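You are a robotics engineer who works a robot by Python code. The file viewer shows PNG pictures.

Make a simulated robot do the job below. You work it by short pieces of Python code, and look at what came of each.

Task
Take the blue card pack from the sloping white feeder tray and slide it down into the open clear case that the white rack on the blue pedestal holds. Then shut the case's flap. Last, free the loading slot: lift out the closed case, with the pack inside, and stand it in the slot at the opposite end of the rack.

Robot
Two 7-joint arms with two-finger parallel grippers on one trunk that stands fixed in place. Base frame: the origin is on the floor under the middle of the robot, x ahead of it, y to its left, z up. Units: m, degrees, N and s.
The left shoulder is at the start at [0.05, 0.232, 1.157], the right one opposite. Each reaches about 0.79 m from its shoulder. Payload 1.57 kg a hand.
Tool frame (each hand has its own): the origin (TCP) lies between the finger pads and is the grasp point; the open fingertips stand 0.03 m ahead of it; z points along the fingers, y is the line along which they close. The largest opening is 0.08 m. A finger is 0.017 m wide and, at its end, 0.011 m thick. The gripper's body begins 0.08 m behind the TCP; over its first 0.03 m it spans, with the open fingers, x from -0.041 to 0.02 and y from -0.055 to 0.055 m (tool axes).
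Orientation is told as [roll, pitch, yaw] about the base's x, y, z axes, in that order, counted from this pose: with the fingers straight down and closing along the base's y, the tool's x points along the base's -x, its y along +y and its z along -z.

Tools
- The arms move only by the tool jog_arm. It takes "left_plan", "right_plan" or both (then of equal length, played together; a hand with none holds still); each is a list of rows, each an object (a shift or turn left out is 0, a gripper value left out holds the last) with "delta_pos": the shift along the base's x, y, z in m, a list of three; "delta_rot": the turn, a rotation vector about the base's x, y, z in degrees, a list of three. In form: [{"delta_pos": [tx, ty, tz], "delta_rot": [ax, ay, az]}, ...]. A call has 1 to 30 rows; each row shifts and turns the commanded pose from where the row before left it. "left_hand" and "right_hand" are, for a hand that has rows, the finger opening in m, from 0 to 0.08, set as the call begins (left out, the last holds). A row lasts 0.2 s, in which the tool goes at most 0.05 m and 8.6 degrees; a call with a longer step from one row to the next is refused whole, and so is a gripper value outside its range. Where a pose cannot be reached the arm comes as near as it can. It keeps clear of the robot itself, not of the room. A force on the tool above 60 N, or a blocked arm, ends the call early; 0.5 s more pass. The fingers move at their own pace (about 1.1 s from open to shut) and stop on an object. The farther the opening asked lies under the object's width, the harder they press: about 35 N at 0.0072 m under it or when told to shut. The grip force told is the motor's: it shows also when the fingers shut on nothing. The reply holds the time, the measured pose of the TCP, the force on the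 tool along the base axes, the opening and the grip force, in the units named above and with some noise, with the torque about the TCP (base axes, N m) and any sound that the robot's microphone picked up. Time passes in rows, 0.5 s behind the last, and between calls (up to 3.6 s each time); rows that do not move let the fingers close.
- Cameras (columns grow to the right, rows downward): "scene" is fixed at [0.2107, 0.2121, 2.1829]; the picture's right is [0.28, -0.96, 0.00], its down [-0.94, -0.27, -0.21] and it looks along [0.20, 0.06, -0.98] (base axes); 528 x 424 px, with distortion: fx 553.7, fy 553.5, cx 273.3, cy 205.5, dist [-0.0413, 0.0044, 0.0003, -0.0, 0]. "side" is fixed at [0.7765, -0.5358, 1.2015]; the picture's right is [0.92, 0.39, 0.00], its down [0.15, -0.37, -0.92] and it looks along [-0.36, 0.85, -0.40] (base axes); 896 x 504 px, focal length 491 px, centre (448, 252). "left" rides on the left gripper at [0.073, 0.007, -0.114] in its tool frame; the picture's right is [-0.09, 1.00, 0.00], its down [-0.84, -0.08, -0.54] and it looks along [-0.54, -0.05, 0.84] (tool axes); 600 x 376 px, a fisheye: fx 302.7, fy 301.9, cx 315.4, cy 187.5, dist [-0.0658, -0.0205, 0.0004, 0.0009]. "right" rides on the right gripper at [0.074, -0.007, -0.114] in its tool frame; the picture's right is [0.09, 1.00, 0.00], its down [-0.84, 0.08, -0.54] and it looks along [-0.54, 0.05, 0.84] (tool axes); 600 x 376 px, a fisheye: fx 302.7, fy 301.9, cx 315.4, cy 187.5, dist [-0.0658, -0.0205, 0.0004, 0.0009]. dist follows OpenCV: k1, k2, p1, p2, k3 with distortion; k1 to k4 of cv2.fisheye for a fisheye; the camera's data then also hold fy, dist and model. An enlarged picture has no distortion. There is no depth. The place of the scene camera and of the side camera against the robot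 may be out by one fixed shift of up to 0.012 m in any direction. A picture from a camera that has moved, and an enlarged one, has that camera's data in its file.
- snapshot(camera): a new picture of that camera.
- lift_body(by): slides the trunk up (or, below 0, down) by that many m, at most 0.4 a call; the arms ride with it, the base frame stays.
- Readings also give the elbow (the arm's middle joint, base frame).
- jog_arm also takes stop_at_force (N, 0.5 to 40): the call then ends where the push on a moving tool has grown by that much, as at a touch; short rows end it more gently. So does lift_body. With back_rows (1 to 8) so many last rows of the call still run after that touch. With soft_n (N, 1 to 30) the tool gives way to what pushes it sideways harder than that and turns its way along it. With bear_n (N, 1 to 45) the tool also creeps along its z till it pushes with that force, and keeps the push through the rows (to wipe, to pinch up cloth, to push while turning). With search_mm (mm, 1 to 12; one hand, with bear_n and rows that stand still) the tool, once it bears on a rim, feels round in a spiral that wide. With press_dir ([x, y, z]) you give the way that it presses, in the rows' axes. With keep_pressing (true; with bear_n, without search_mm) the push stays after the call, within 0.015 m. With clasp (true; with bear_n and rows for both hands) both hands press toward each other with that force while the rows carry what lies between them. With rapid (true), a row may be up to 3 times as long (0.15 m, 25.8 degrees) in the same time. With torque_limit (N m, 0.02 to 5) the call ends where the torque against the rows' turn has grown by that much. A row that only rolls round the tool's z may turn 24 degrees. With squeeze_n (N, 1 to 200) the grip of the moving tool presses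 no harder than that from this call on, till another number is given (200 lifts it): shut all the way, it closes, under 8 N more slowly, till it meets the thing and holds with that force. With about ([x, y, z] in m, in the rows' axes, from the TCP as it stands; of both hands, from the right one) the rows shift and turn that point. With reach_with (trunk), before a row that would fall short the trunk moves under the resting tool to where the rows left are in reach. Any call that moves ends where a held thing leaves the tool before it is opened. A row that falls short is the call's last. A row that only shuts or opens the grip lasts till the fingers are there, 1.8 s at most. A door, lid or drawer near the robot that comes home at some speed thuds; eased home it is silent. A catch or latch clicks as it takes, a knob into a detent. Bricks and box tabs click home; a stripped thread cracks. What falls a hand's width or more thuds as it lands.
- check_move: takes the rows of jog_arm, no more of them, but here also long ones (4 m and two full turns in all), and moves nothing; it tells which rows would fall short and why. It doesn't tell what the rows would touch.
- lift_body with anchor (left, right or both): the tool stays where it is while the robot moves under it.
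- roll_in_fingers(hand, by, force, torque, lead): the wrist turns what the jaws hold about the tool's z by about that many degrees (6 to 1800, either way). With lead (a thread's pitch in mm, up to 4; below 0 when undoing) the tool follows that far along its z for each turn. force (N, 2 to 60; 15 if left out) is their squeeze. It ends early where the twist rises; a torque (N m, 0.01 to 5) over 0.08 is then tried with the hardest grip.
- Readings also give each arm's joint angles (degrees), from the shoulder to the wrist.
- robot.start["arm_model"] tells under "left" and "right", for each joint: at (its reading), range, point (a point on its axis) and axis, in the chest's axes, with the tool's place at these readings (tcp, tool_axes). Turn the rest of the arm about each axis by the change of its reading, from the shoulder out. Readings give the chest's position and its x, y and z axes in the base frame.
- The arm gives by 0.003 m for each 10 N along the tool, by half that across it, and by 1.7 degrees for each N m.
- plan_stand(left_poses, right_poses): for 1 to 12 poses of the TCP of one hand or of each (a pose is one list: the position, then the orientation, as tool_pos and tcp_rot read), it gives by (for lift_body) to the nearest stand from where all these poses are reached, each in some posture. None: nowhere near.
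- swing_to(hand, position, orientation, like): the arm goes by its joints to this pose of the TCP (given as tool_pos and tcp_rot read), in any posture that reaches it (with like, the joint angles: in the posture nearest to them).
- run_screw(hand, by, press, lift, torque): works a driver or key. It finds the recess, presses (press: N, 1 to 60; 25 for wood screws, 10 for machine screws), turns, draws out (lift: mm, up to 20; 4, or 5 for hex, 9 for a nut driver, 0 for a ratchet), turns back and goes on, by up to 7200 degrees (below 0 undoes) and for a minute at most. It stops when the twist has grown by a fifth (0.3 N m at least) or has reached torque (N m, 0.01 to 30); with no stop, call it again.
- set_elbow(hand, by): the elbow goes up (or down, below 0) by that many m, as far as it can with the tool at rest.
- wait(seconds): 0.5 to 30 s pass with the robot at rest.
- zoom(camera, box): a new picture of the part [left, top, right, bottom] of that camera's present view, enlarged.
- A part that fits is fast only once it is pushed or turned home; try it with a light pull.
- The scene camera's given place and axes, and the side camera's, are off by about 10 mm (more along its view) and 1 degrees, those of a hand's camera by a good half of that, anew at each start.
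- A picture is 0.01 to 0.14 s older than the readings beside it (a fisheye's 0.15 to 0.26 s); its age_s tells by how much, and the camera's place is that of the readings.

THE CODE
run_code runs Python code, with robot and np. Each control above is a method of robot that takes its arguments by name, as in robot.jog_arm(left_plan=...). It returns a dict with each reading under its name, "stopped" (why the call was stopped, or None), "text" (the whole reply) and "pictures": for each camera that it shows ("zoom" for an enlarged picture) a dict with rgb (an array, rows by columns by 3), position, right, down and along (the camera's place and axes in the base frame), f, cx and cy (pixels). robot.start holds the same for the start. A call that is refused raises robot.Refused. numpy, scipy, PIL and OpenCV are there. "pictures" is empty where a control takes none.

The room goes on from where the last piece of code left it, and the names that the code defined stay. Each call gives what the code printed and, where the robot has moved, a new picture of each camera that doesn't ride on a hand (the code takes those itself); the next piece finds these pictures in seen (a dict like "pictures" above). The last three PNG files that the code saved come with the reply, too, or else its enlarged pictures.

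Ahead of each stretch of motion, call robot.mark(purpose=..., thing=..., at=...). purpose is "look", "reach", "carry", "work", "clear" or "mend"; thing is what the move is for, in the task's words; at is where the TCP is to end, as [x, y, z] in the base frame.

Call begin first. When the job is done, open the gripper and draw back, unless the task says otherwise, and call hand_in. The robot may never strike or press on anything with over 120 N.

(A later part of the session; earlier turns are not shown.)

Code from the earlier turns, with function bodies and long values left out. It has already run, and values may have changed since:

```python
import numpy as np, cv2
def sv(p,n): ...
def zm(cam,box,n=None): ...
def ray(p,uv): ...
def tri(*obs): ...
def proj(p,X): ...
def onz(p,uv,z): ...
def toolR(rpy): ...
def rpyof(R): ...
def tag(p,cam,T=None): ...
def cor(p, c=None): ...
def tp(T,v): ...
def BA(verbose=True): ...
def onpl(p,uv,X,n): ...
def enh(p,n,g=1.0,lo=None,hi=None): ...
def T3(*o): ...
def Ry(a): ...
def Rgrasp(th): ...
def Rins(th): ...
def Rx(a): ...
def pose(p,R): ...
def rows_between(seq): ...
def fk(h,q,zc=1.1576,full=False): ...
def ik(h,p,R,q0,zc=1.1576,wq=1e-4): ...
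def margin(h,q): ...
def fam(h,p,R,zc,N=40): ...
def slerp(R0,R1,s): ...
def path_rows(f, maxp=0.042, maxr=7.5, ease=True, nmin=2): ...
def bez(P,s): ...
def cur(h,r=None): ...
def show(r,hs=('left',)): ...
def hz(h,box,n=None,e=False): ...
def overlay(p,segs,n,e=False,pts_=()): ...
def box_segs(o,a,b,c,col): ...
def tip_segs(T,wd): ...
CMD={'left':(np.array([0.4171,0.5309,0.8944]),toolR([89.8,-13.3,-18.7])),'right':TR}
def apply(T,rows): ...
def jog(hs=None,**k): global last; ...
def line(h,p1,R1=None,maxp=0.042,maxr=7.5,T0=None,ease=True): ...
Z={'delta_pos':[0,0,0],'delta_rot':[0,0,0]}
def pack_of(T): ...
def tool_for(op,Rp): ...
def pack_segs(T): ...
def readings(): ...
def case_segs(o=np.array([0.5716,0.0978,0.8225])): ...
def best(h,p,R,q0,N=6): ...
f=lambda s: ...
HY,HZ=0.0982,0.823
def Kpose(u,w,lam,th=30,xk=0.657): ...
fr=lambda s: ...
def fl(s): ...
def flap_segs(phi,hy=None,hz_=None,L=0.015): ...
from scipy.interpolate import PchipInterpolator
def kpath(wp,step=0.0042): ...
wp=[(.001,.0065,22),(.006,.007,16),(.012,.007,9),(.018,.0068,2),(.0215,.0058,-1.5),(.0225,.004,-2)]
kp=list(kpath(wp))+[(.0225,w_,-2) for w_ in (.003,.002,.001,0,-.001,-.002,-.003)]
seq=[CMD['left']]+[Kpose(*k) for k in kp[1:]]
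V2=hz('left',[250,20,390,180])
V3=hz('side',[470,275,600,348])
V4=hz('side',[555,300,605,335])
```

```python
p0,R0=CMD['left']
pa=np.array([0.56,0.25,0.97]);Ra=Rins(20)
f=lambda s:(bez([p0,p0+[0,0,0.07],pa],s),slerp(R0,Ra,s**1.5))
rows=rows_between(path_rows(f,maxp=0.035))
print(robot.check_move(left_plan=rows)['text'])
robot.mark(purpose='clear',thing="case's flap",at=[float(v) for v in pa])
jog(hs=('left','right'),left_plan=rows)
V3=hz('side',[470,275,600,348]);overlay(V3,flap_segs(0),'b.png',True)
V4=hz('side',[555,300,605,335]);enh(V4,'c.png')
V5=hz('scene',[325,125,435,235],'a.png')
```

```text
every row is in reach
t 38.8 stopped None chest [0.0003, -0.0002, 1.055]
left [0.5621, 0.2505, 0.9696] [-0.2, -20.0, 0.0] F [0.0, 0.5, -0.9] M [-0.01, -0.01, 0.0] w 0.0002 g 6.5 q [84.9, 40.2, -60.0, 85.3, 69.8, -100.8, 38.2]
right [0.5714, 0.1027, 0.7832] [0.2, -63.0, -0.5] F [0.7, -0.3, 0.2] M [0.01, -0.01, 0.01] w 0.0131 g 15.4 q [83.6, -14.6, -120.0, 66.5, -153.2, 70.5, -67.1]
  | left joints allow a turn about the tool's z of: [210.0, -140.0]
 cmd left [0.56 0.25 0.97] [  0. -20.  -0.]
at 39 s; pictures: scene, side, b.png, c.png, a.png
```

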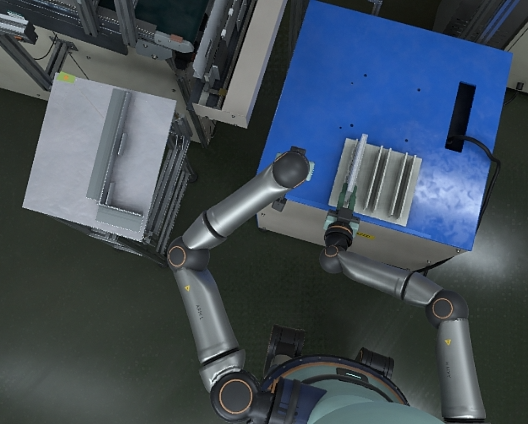

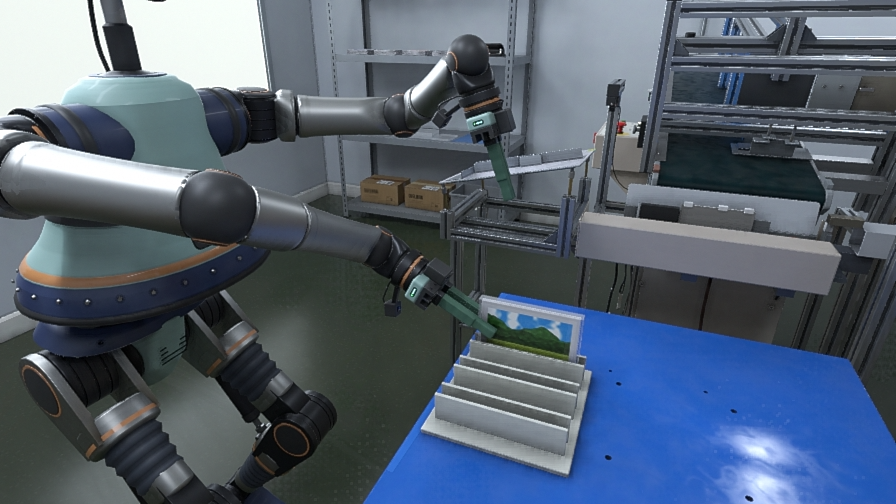

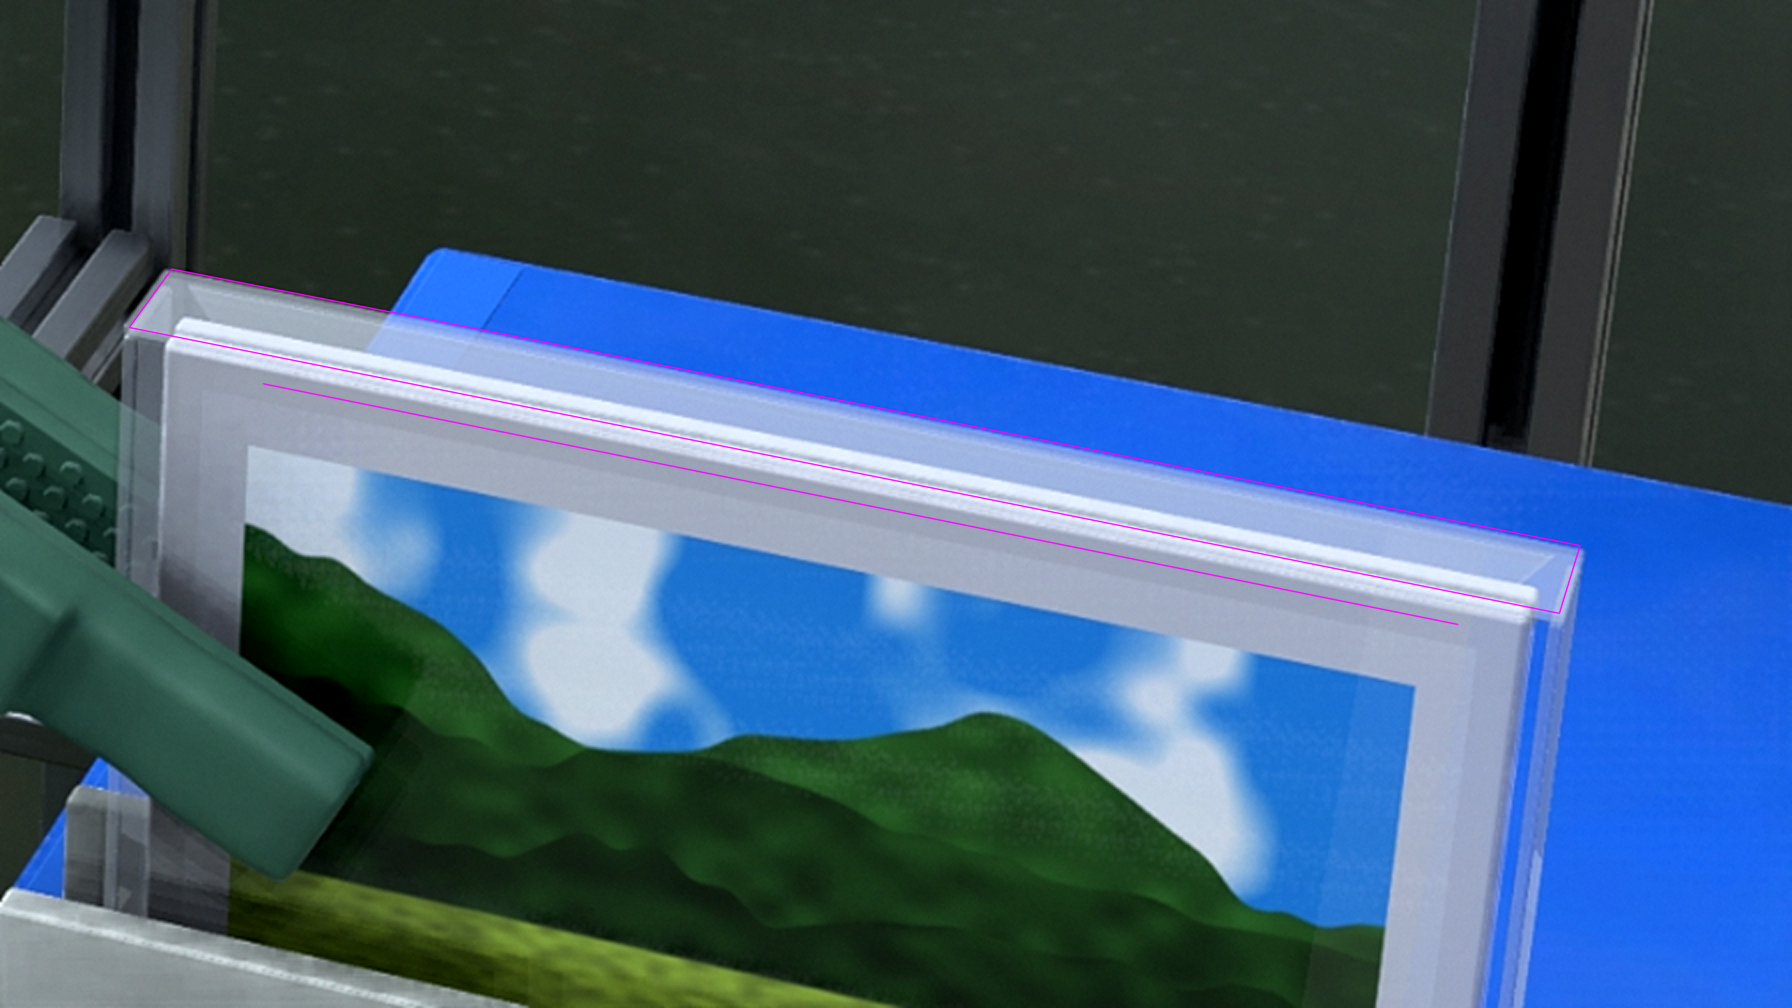

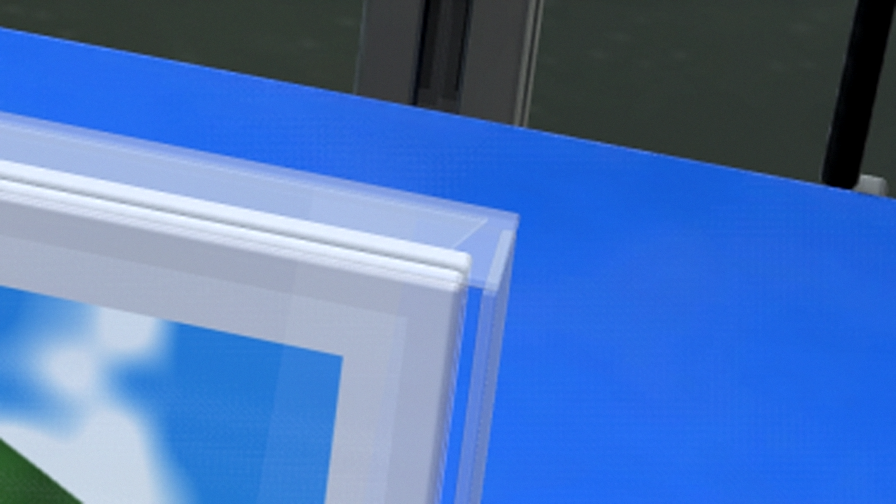

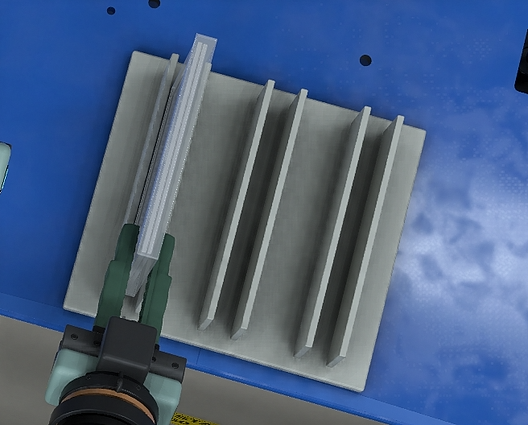

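```python
p0,R0=CMD['right']
off=[[0,0,0],[0,0,.004],[0,0,.014],[0,0,.028],[0,0,.043],[0,-.001,.055],[0,-.009,.063],[0,-.028,.067],[0,-.055,.068],[0,-.085,.068],[0,-.112,.066],[0,-.130,.062],[0,-.138,.057],[0,-.140,.053]]
seq=[(p0+np.array(o),R0) for o in off];rows=rows_between(seq)
print(robot.check_move(right_plan=rows+[{'delta_pos':[0,0,-.055]},{'delta_pos':[-.07,0,.03]}])['text'])
robot.mark(purpose='carry',thing='closed case',at=[float(v) for v in p0+[0,-.14,0]])
jog(right_plan=rows,left_plan=[Z]*len(rows),left_hand=0.08,squeeze_n=21)
V1=hz('right',[225,0,425,200],'a.png')
V3=hz('side',[400,290,640,480],'b.png')
V5=hz('scene',[330,125,440,235],'c.png')
```

```text
every row is in reach
t 41.9 stopped None chest [0.0004, -0.0001, 1.055]
left [0.5615, 0.2509, 0.9683] [-0.1, -19.7, 0.0] F [-0.5, -0.2, 0.0] M [-0.01, 0.07, -0.01] w 0.0799 g 0.1 q [85.0, 40.0, -60.0, 84.8, 69.9, -101.0, 37.9]
right [0.5745, -0.0368, 0.8361] [0.1, -62.8, -0.4] F [-0.3, 0.7, -1.7] M [-0.01, 0.15, 0.0] w 0.013 g 20.6 q [96.4, 12.3, -121.4, 98.6, -156.3, 71.9, -64.3]
  | left joints allow a turn about the tool's z of: [210.0, -140.0]
  | right joints allow a turn about the tool's z of: [250.0, -130.0]
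 cmd left [0.56 0.25 0.97] [  0. -20.  -0.]
 cmd right [ 0.5733 -0.0355  0.8376] [  0. -63.   0.]
at 42 s; pictures: scene, side, a.png, b.png, c.png
```

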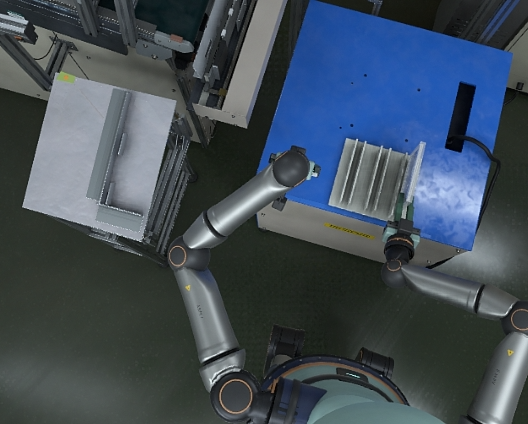

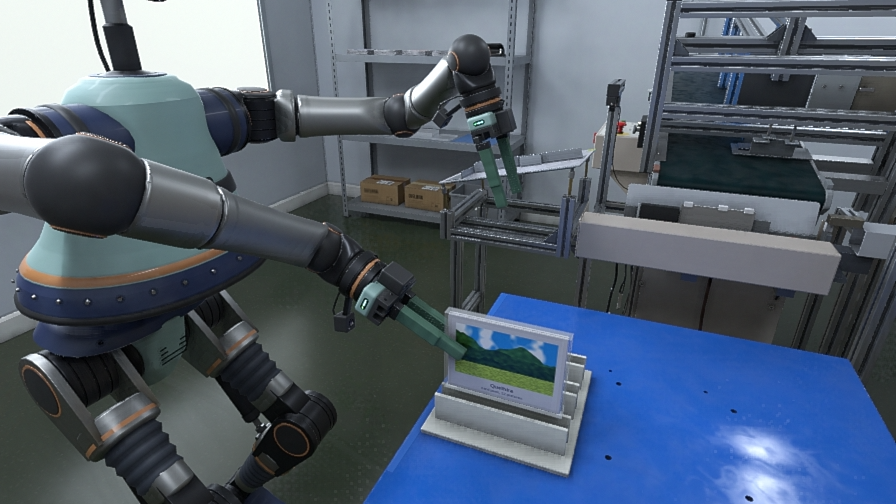

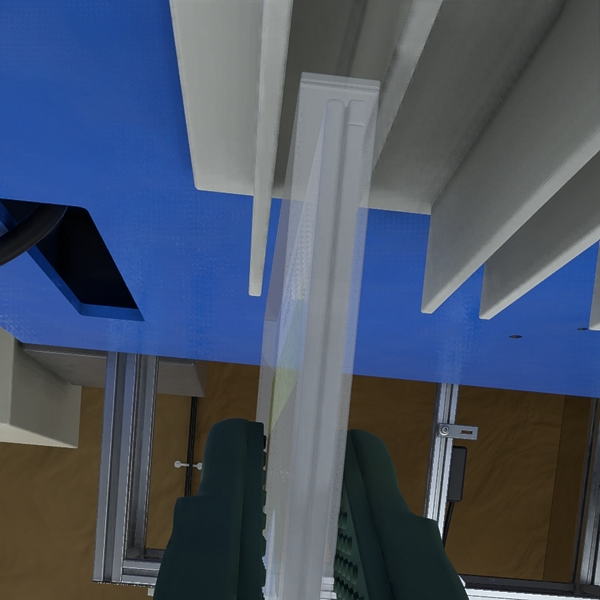

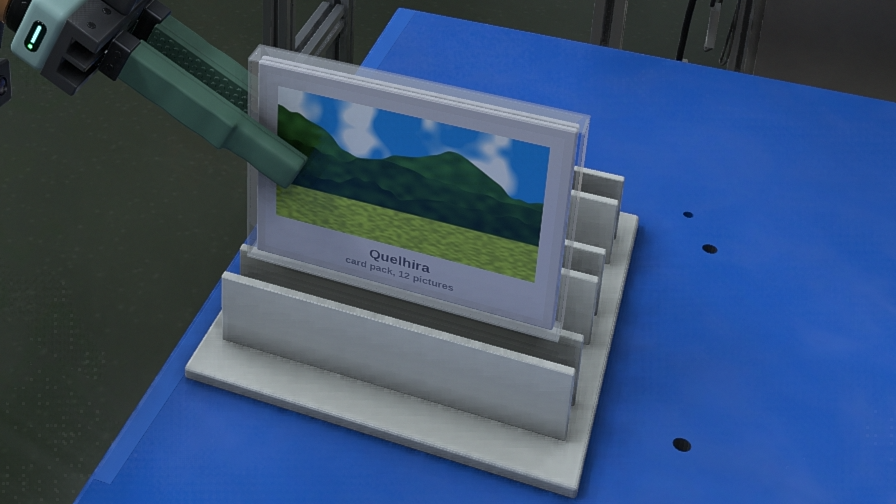

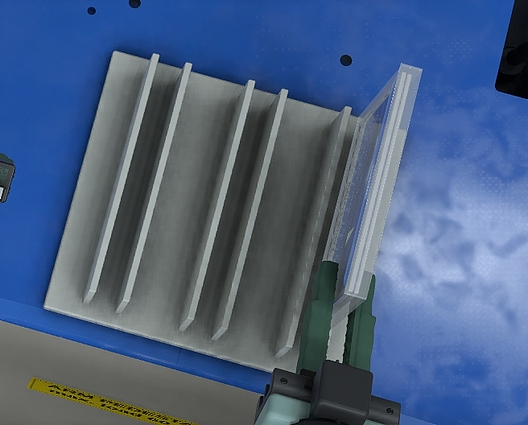

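```python
q=cor(V1)
a=T3((V1,(302,72)),(V3,(247,252)));print('bottom near -y',a)
b=T3((V1,(283,198)),(V3,(557,339)));print('bottom far -y',b)
for nm,uv,z in (('case near -y',(302,72),a[0][2]),('case near +y',(379,81),a[0][2]),('case far -y',(283,198),b[0][2]),('w1 inner near',(292,0),.7484),('w1 inner far',(261,295),.7484),('w1 outer near',(264,0),.7484),('w2 inner near',(415,0),.7484),('w2 outer near',(442,0),.7484)):
    print(nm,onz(q,uv,z))
```

```text
bottom near -y (array([ 0.5724, -0.0444,  0.7621]), [0.1, 0.1])
bottom far -y (array([ 0.7246, -0.0322,  0.7312]), [14.6, 14.6])
case near -y [ 0.5724 -0.0445  0.7621]
case near +y [ 0.5724 -0.0321  0.7621]
case far -y [ 0.6951 -0.0424  0.7312]
w1 inner near [ 0.5773 -0.0469  0.7484]
w1 inner far [ 0.7461 -0.0466  0.7484]
w1 outer near [ 0.578  -0.0515  0.7484]
w2 inner near [ 0.5739 -0.0273  0.7484]
w2 outer near [ 0.5732 -0.0231  0.7484]
at 42 s; pictures: none, as the robot has not moved
```

```python
rows=[{'delta_pos':[-0.0005,0.0006,-0.005]}]*2+[{'delta_pos':[0,0,-0.005]}]*7+[{'delta_pos':[0,0,-0.003]},{'delta_pos':[0,0,-0.002]}]+[{'delta_pos':[0,0,-0.001]}]*6
jog(right_plan=rows,stop_at_force=2.5)
V1=hz('right',[225,0,425,200],'a.png')
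V3=hz('side',[400,290,640,480],'b.png')
V5=hz('scene',[330,125,440,235],'c.png')
```

```text
t 45.7 stopped stopped in row 17 (right hand): the force on the tool changed by as much as was asked; the commanded pose now lies on the row's line, as far along as the tool got chest [0.0003, -0.0001, 1.055]
right [0.5726, -0.0353, 0.783] [0.1, -63.1, -0.4] F [-1.4, -1.2, 1.6] M [-0.02, 0.02, 0.01] w 0.013 g 20.6 q [89.6, 9.8, -124.5, 93.4, -162.5, 71.1, -60.2]
  | right joints allow a turn about the tool's z of: [230.0, -130.0]
  | stopped in row 17 (right hand): the force on the tool changed by as much as was asked; the commanded pose now lies on the row's line, as far along as the tool got
 cmd right [ 0.5726 -0.0353  0.783 ] [  0.1 -63.1  -0.4]
at 46 s; pictures: scene, side, a.png, b.png, c.png
```

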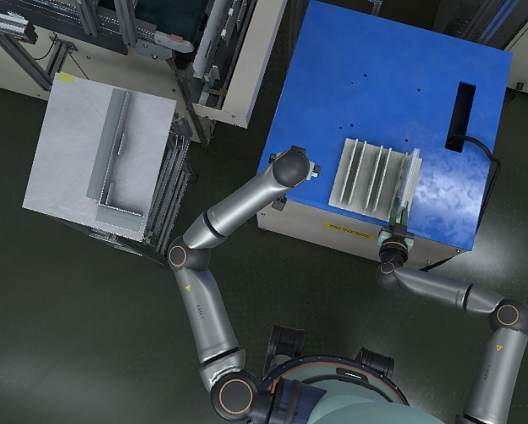

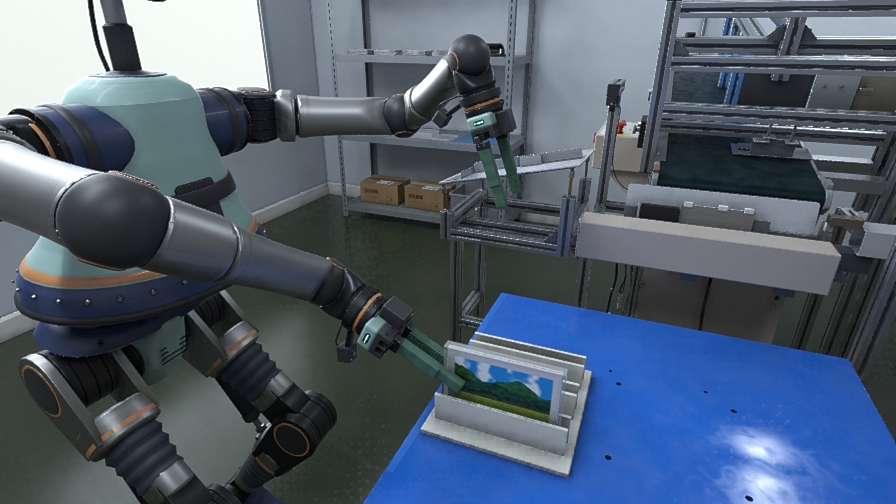

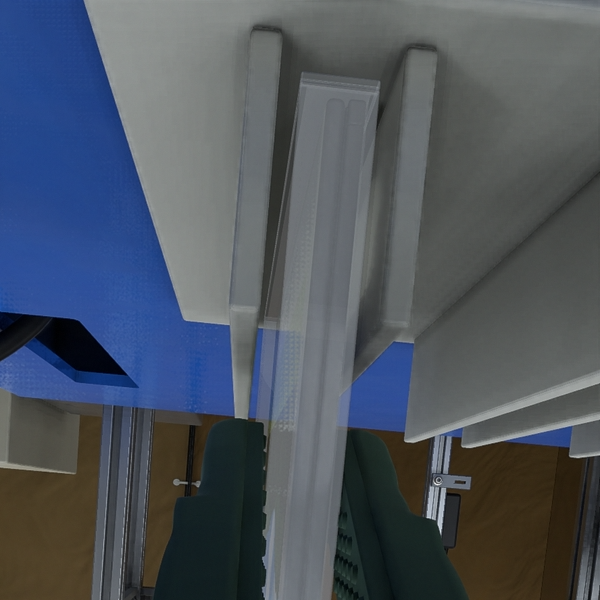

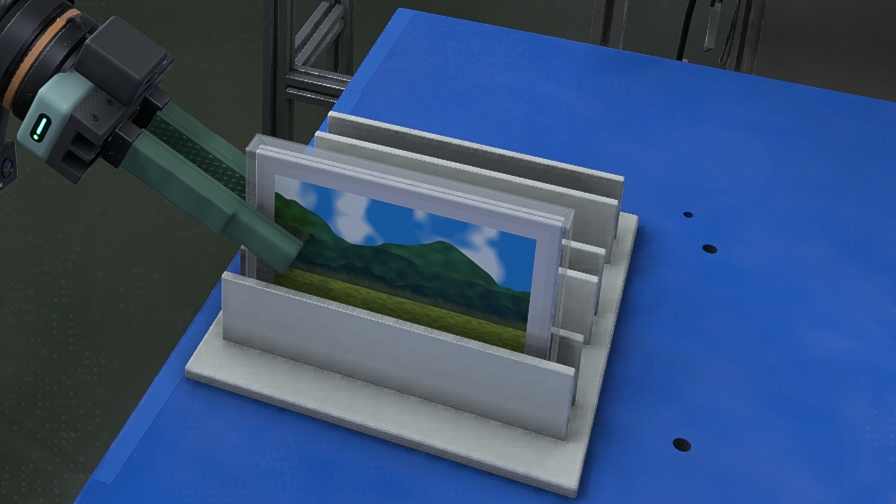

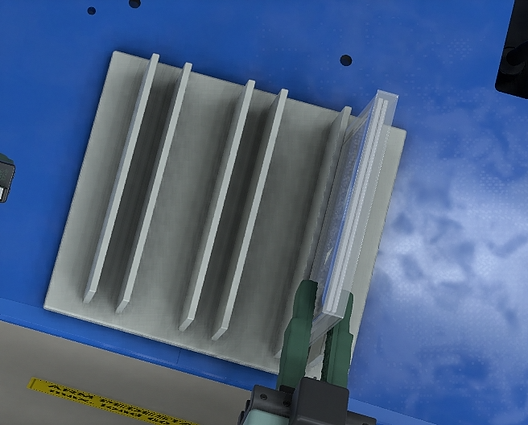

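```python
p0,R0=CMD['right']
pe=np.array([0.455,-0.06,0.90]);Re=Rins(40)
f=lambda s:(bez([p0,p0+[-0.075,0,0.035],pe],s),slerp(R0,Re,s**1.6))
rows=[Z,Z]+rows_between(path_rows(f,maxp=0.028))
c=robot.check_move(right_plan=rows)['text'];print(c);assert c.startswith('every')
robot.mark(purpose='clear',thing='closed case',at=[float(v) for v in pe])
jog(right_plan=rows,right_hand=0.08)
V1=hz('right',[215,20,415,220],'a.png')
V3=hz('side',[410,315,610,480],'b.png')
V5=hz('scene',[330,125,440,235],'c.png')
```

```text
every row is in reach
t 49.0 stopped None chest [0.0002, -0.0002, 1.055]
right [0.453, -0.0614, 0.9009] [0.3, -39.7, 0.0] F [-0.7, -0.5, -0.6] M [0.02, 0.0, 0.05] w 0.0799 g 0.0 q [109.4, 24.4, -107.4, 121.4, -119.8, 78.6, -77.2]
  | right joints allow a turn about the tool's z of: [280.0, -120.0]
 cmd right [ 0.455 -0.06   0.9  ] [ -0. -40.  -0.]
at 49 s; pictures: scene, side, a.png, b.png, c.png
```

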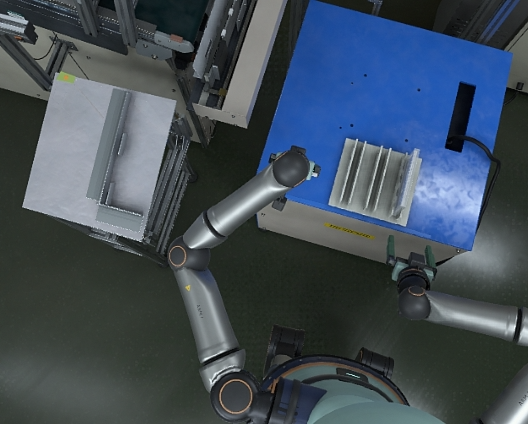

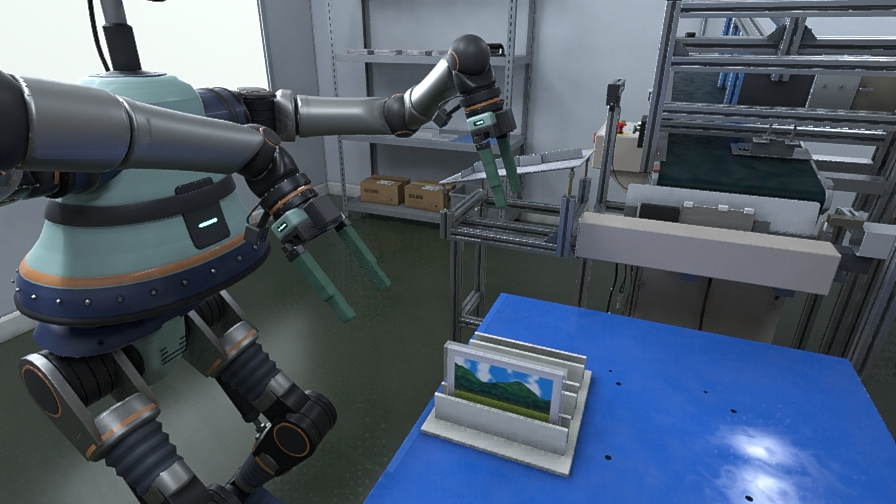

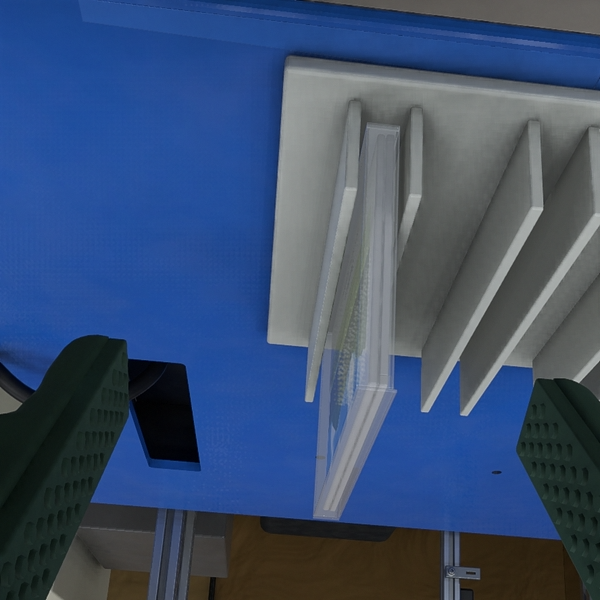

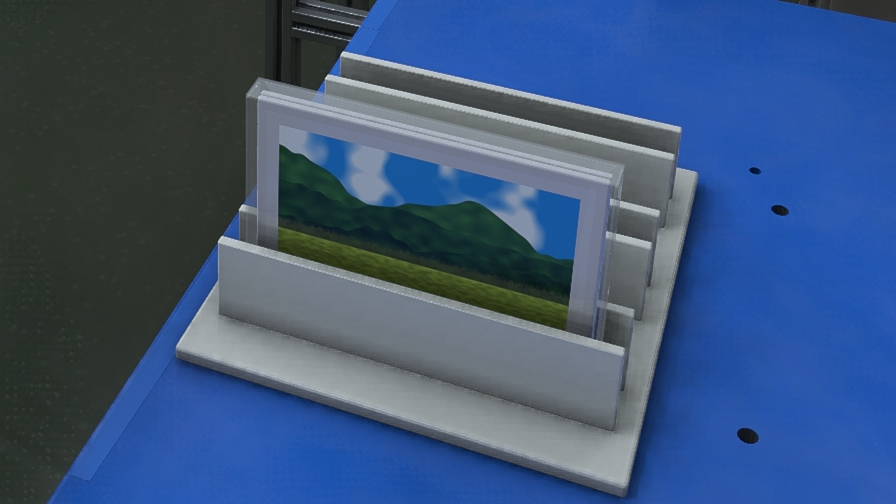

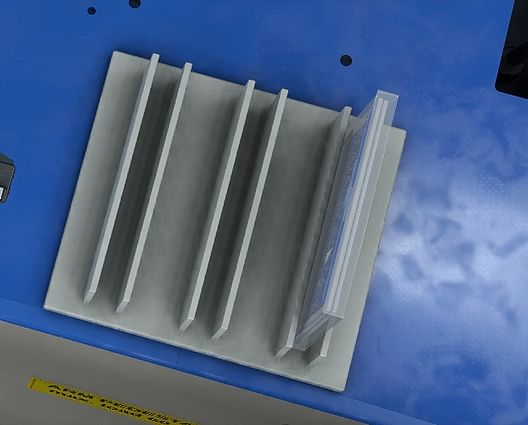

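Request:
hand_in()

```text
Handed in.
```

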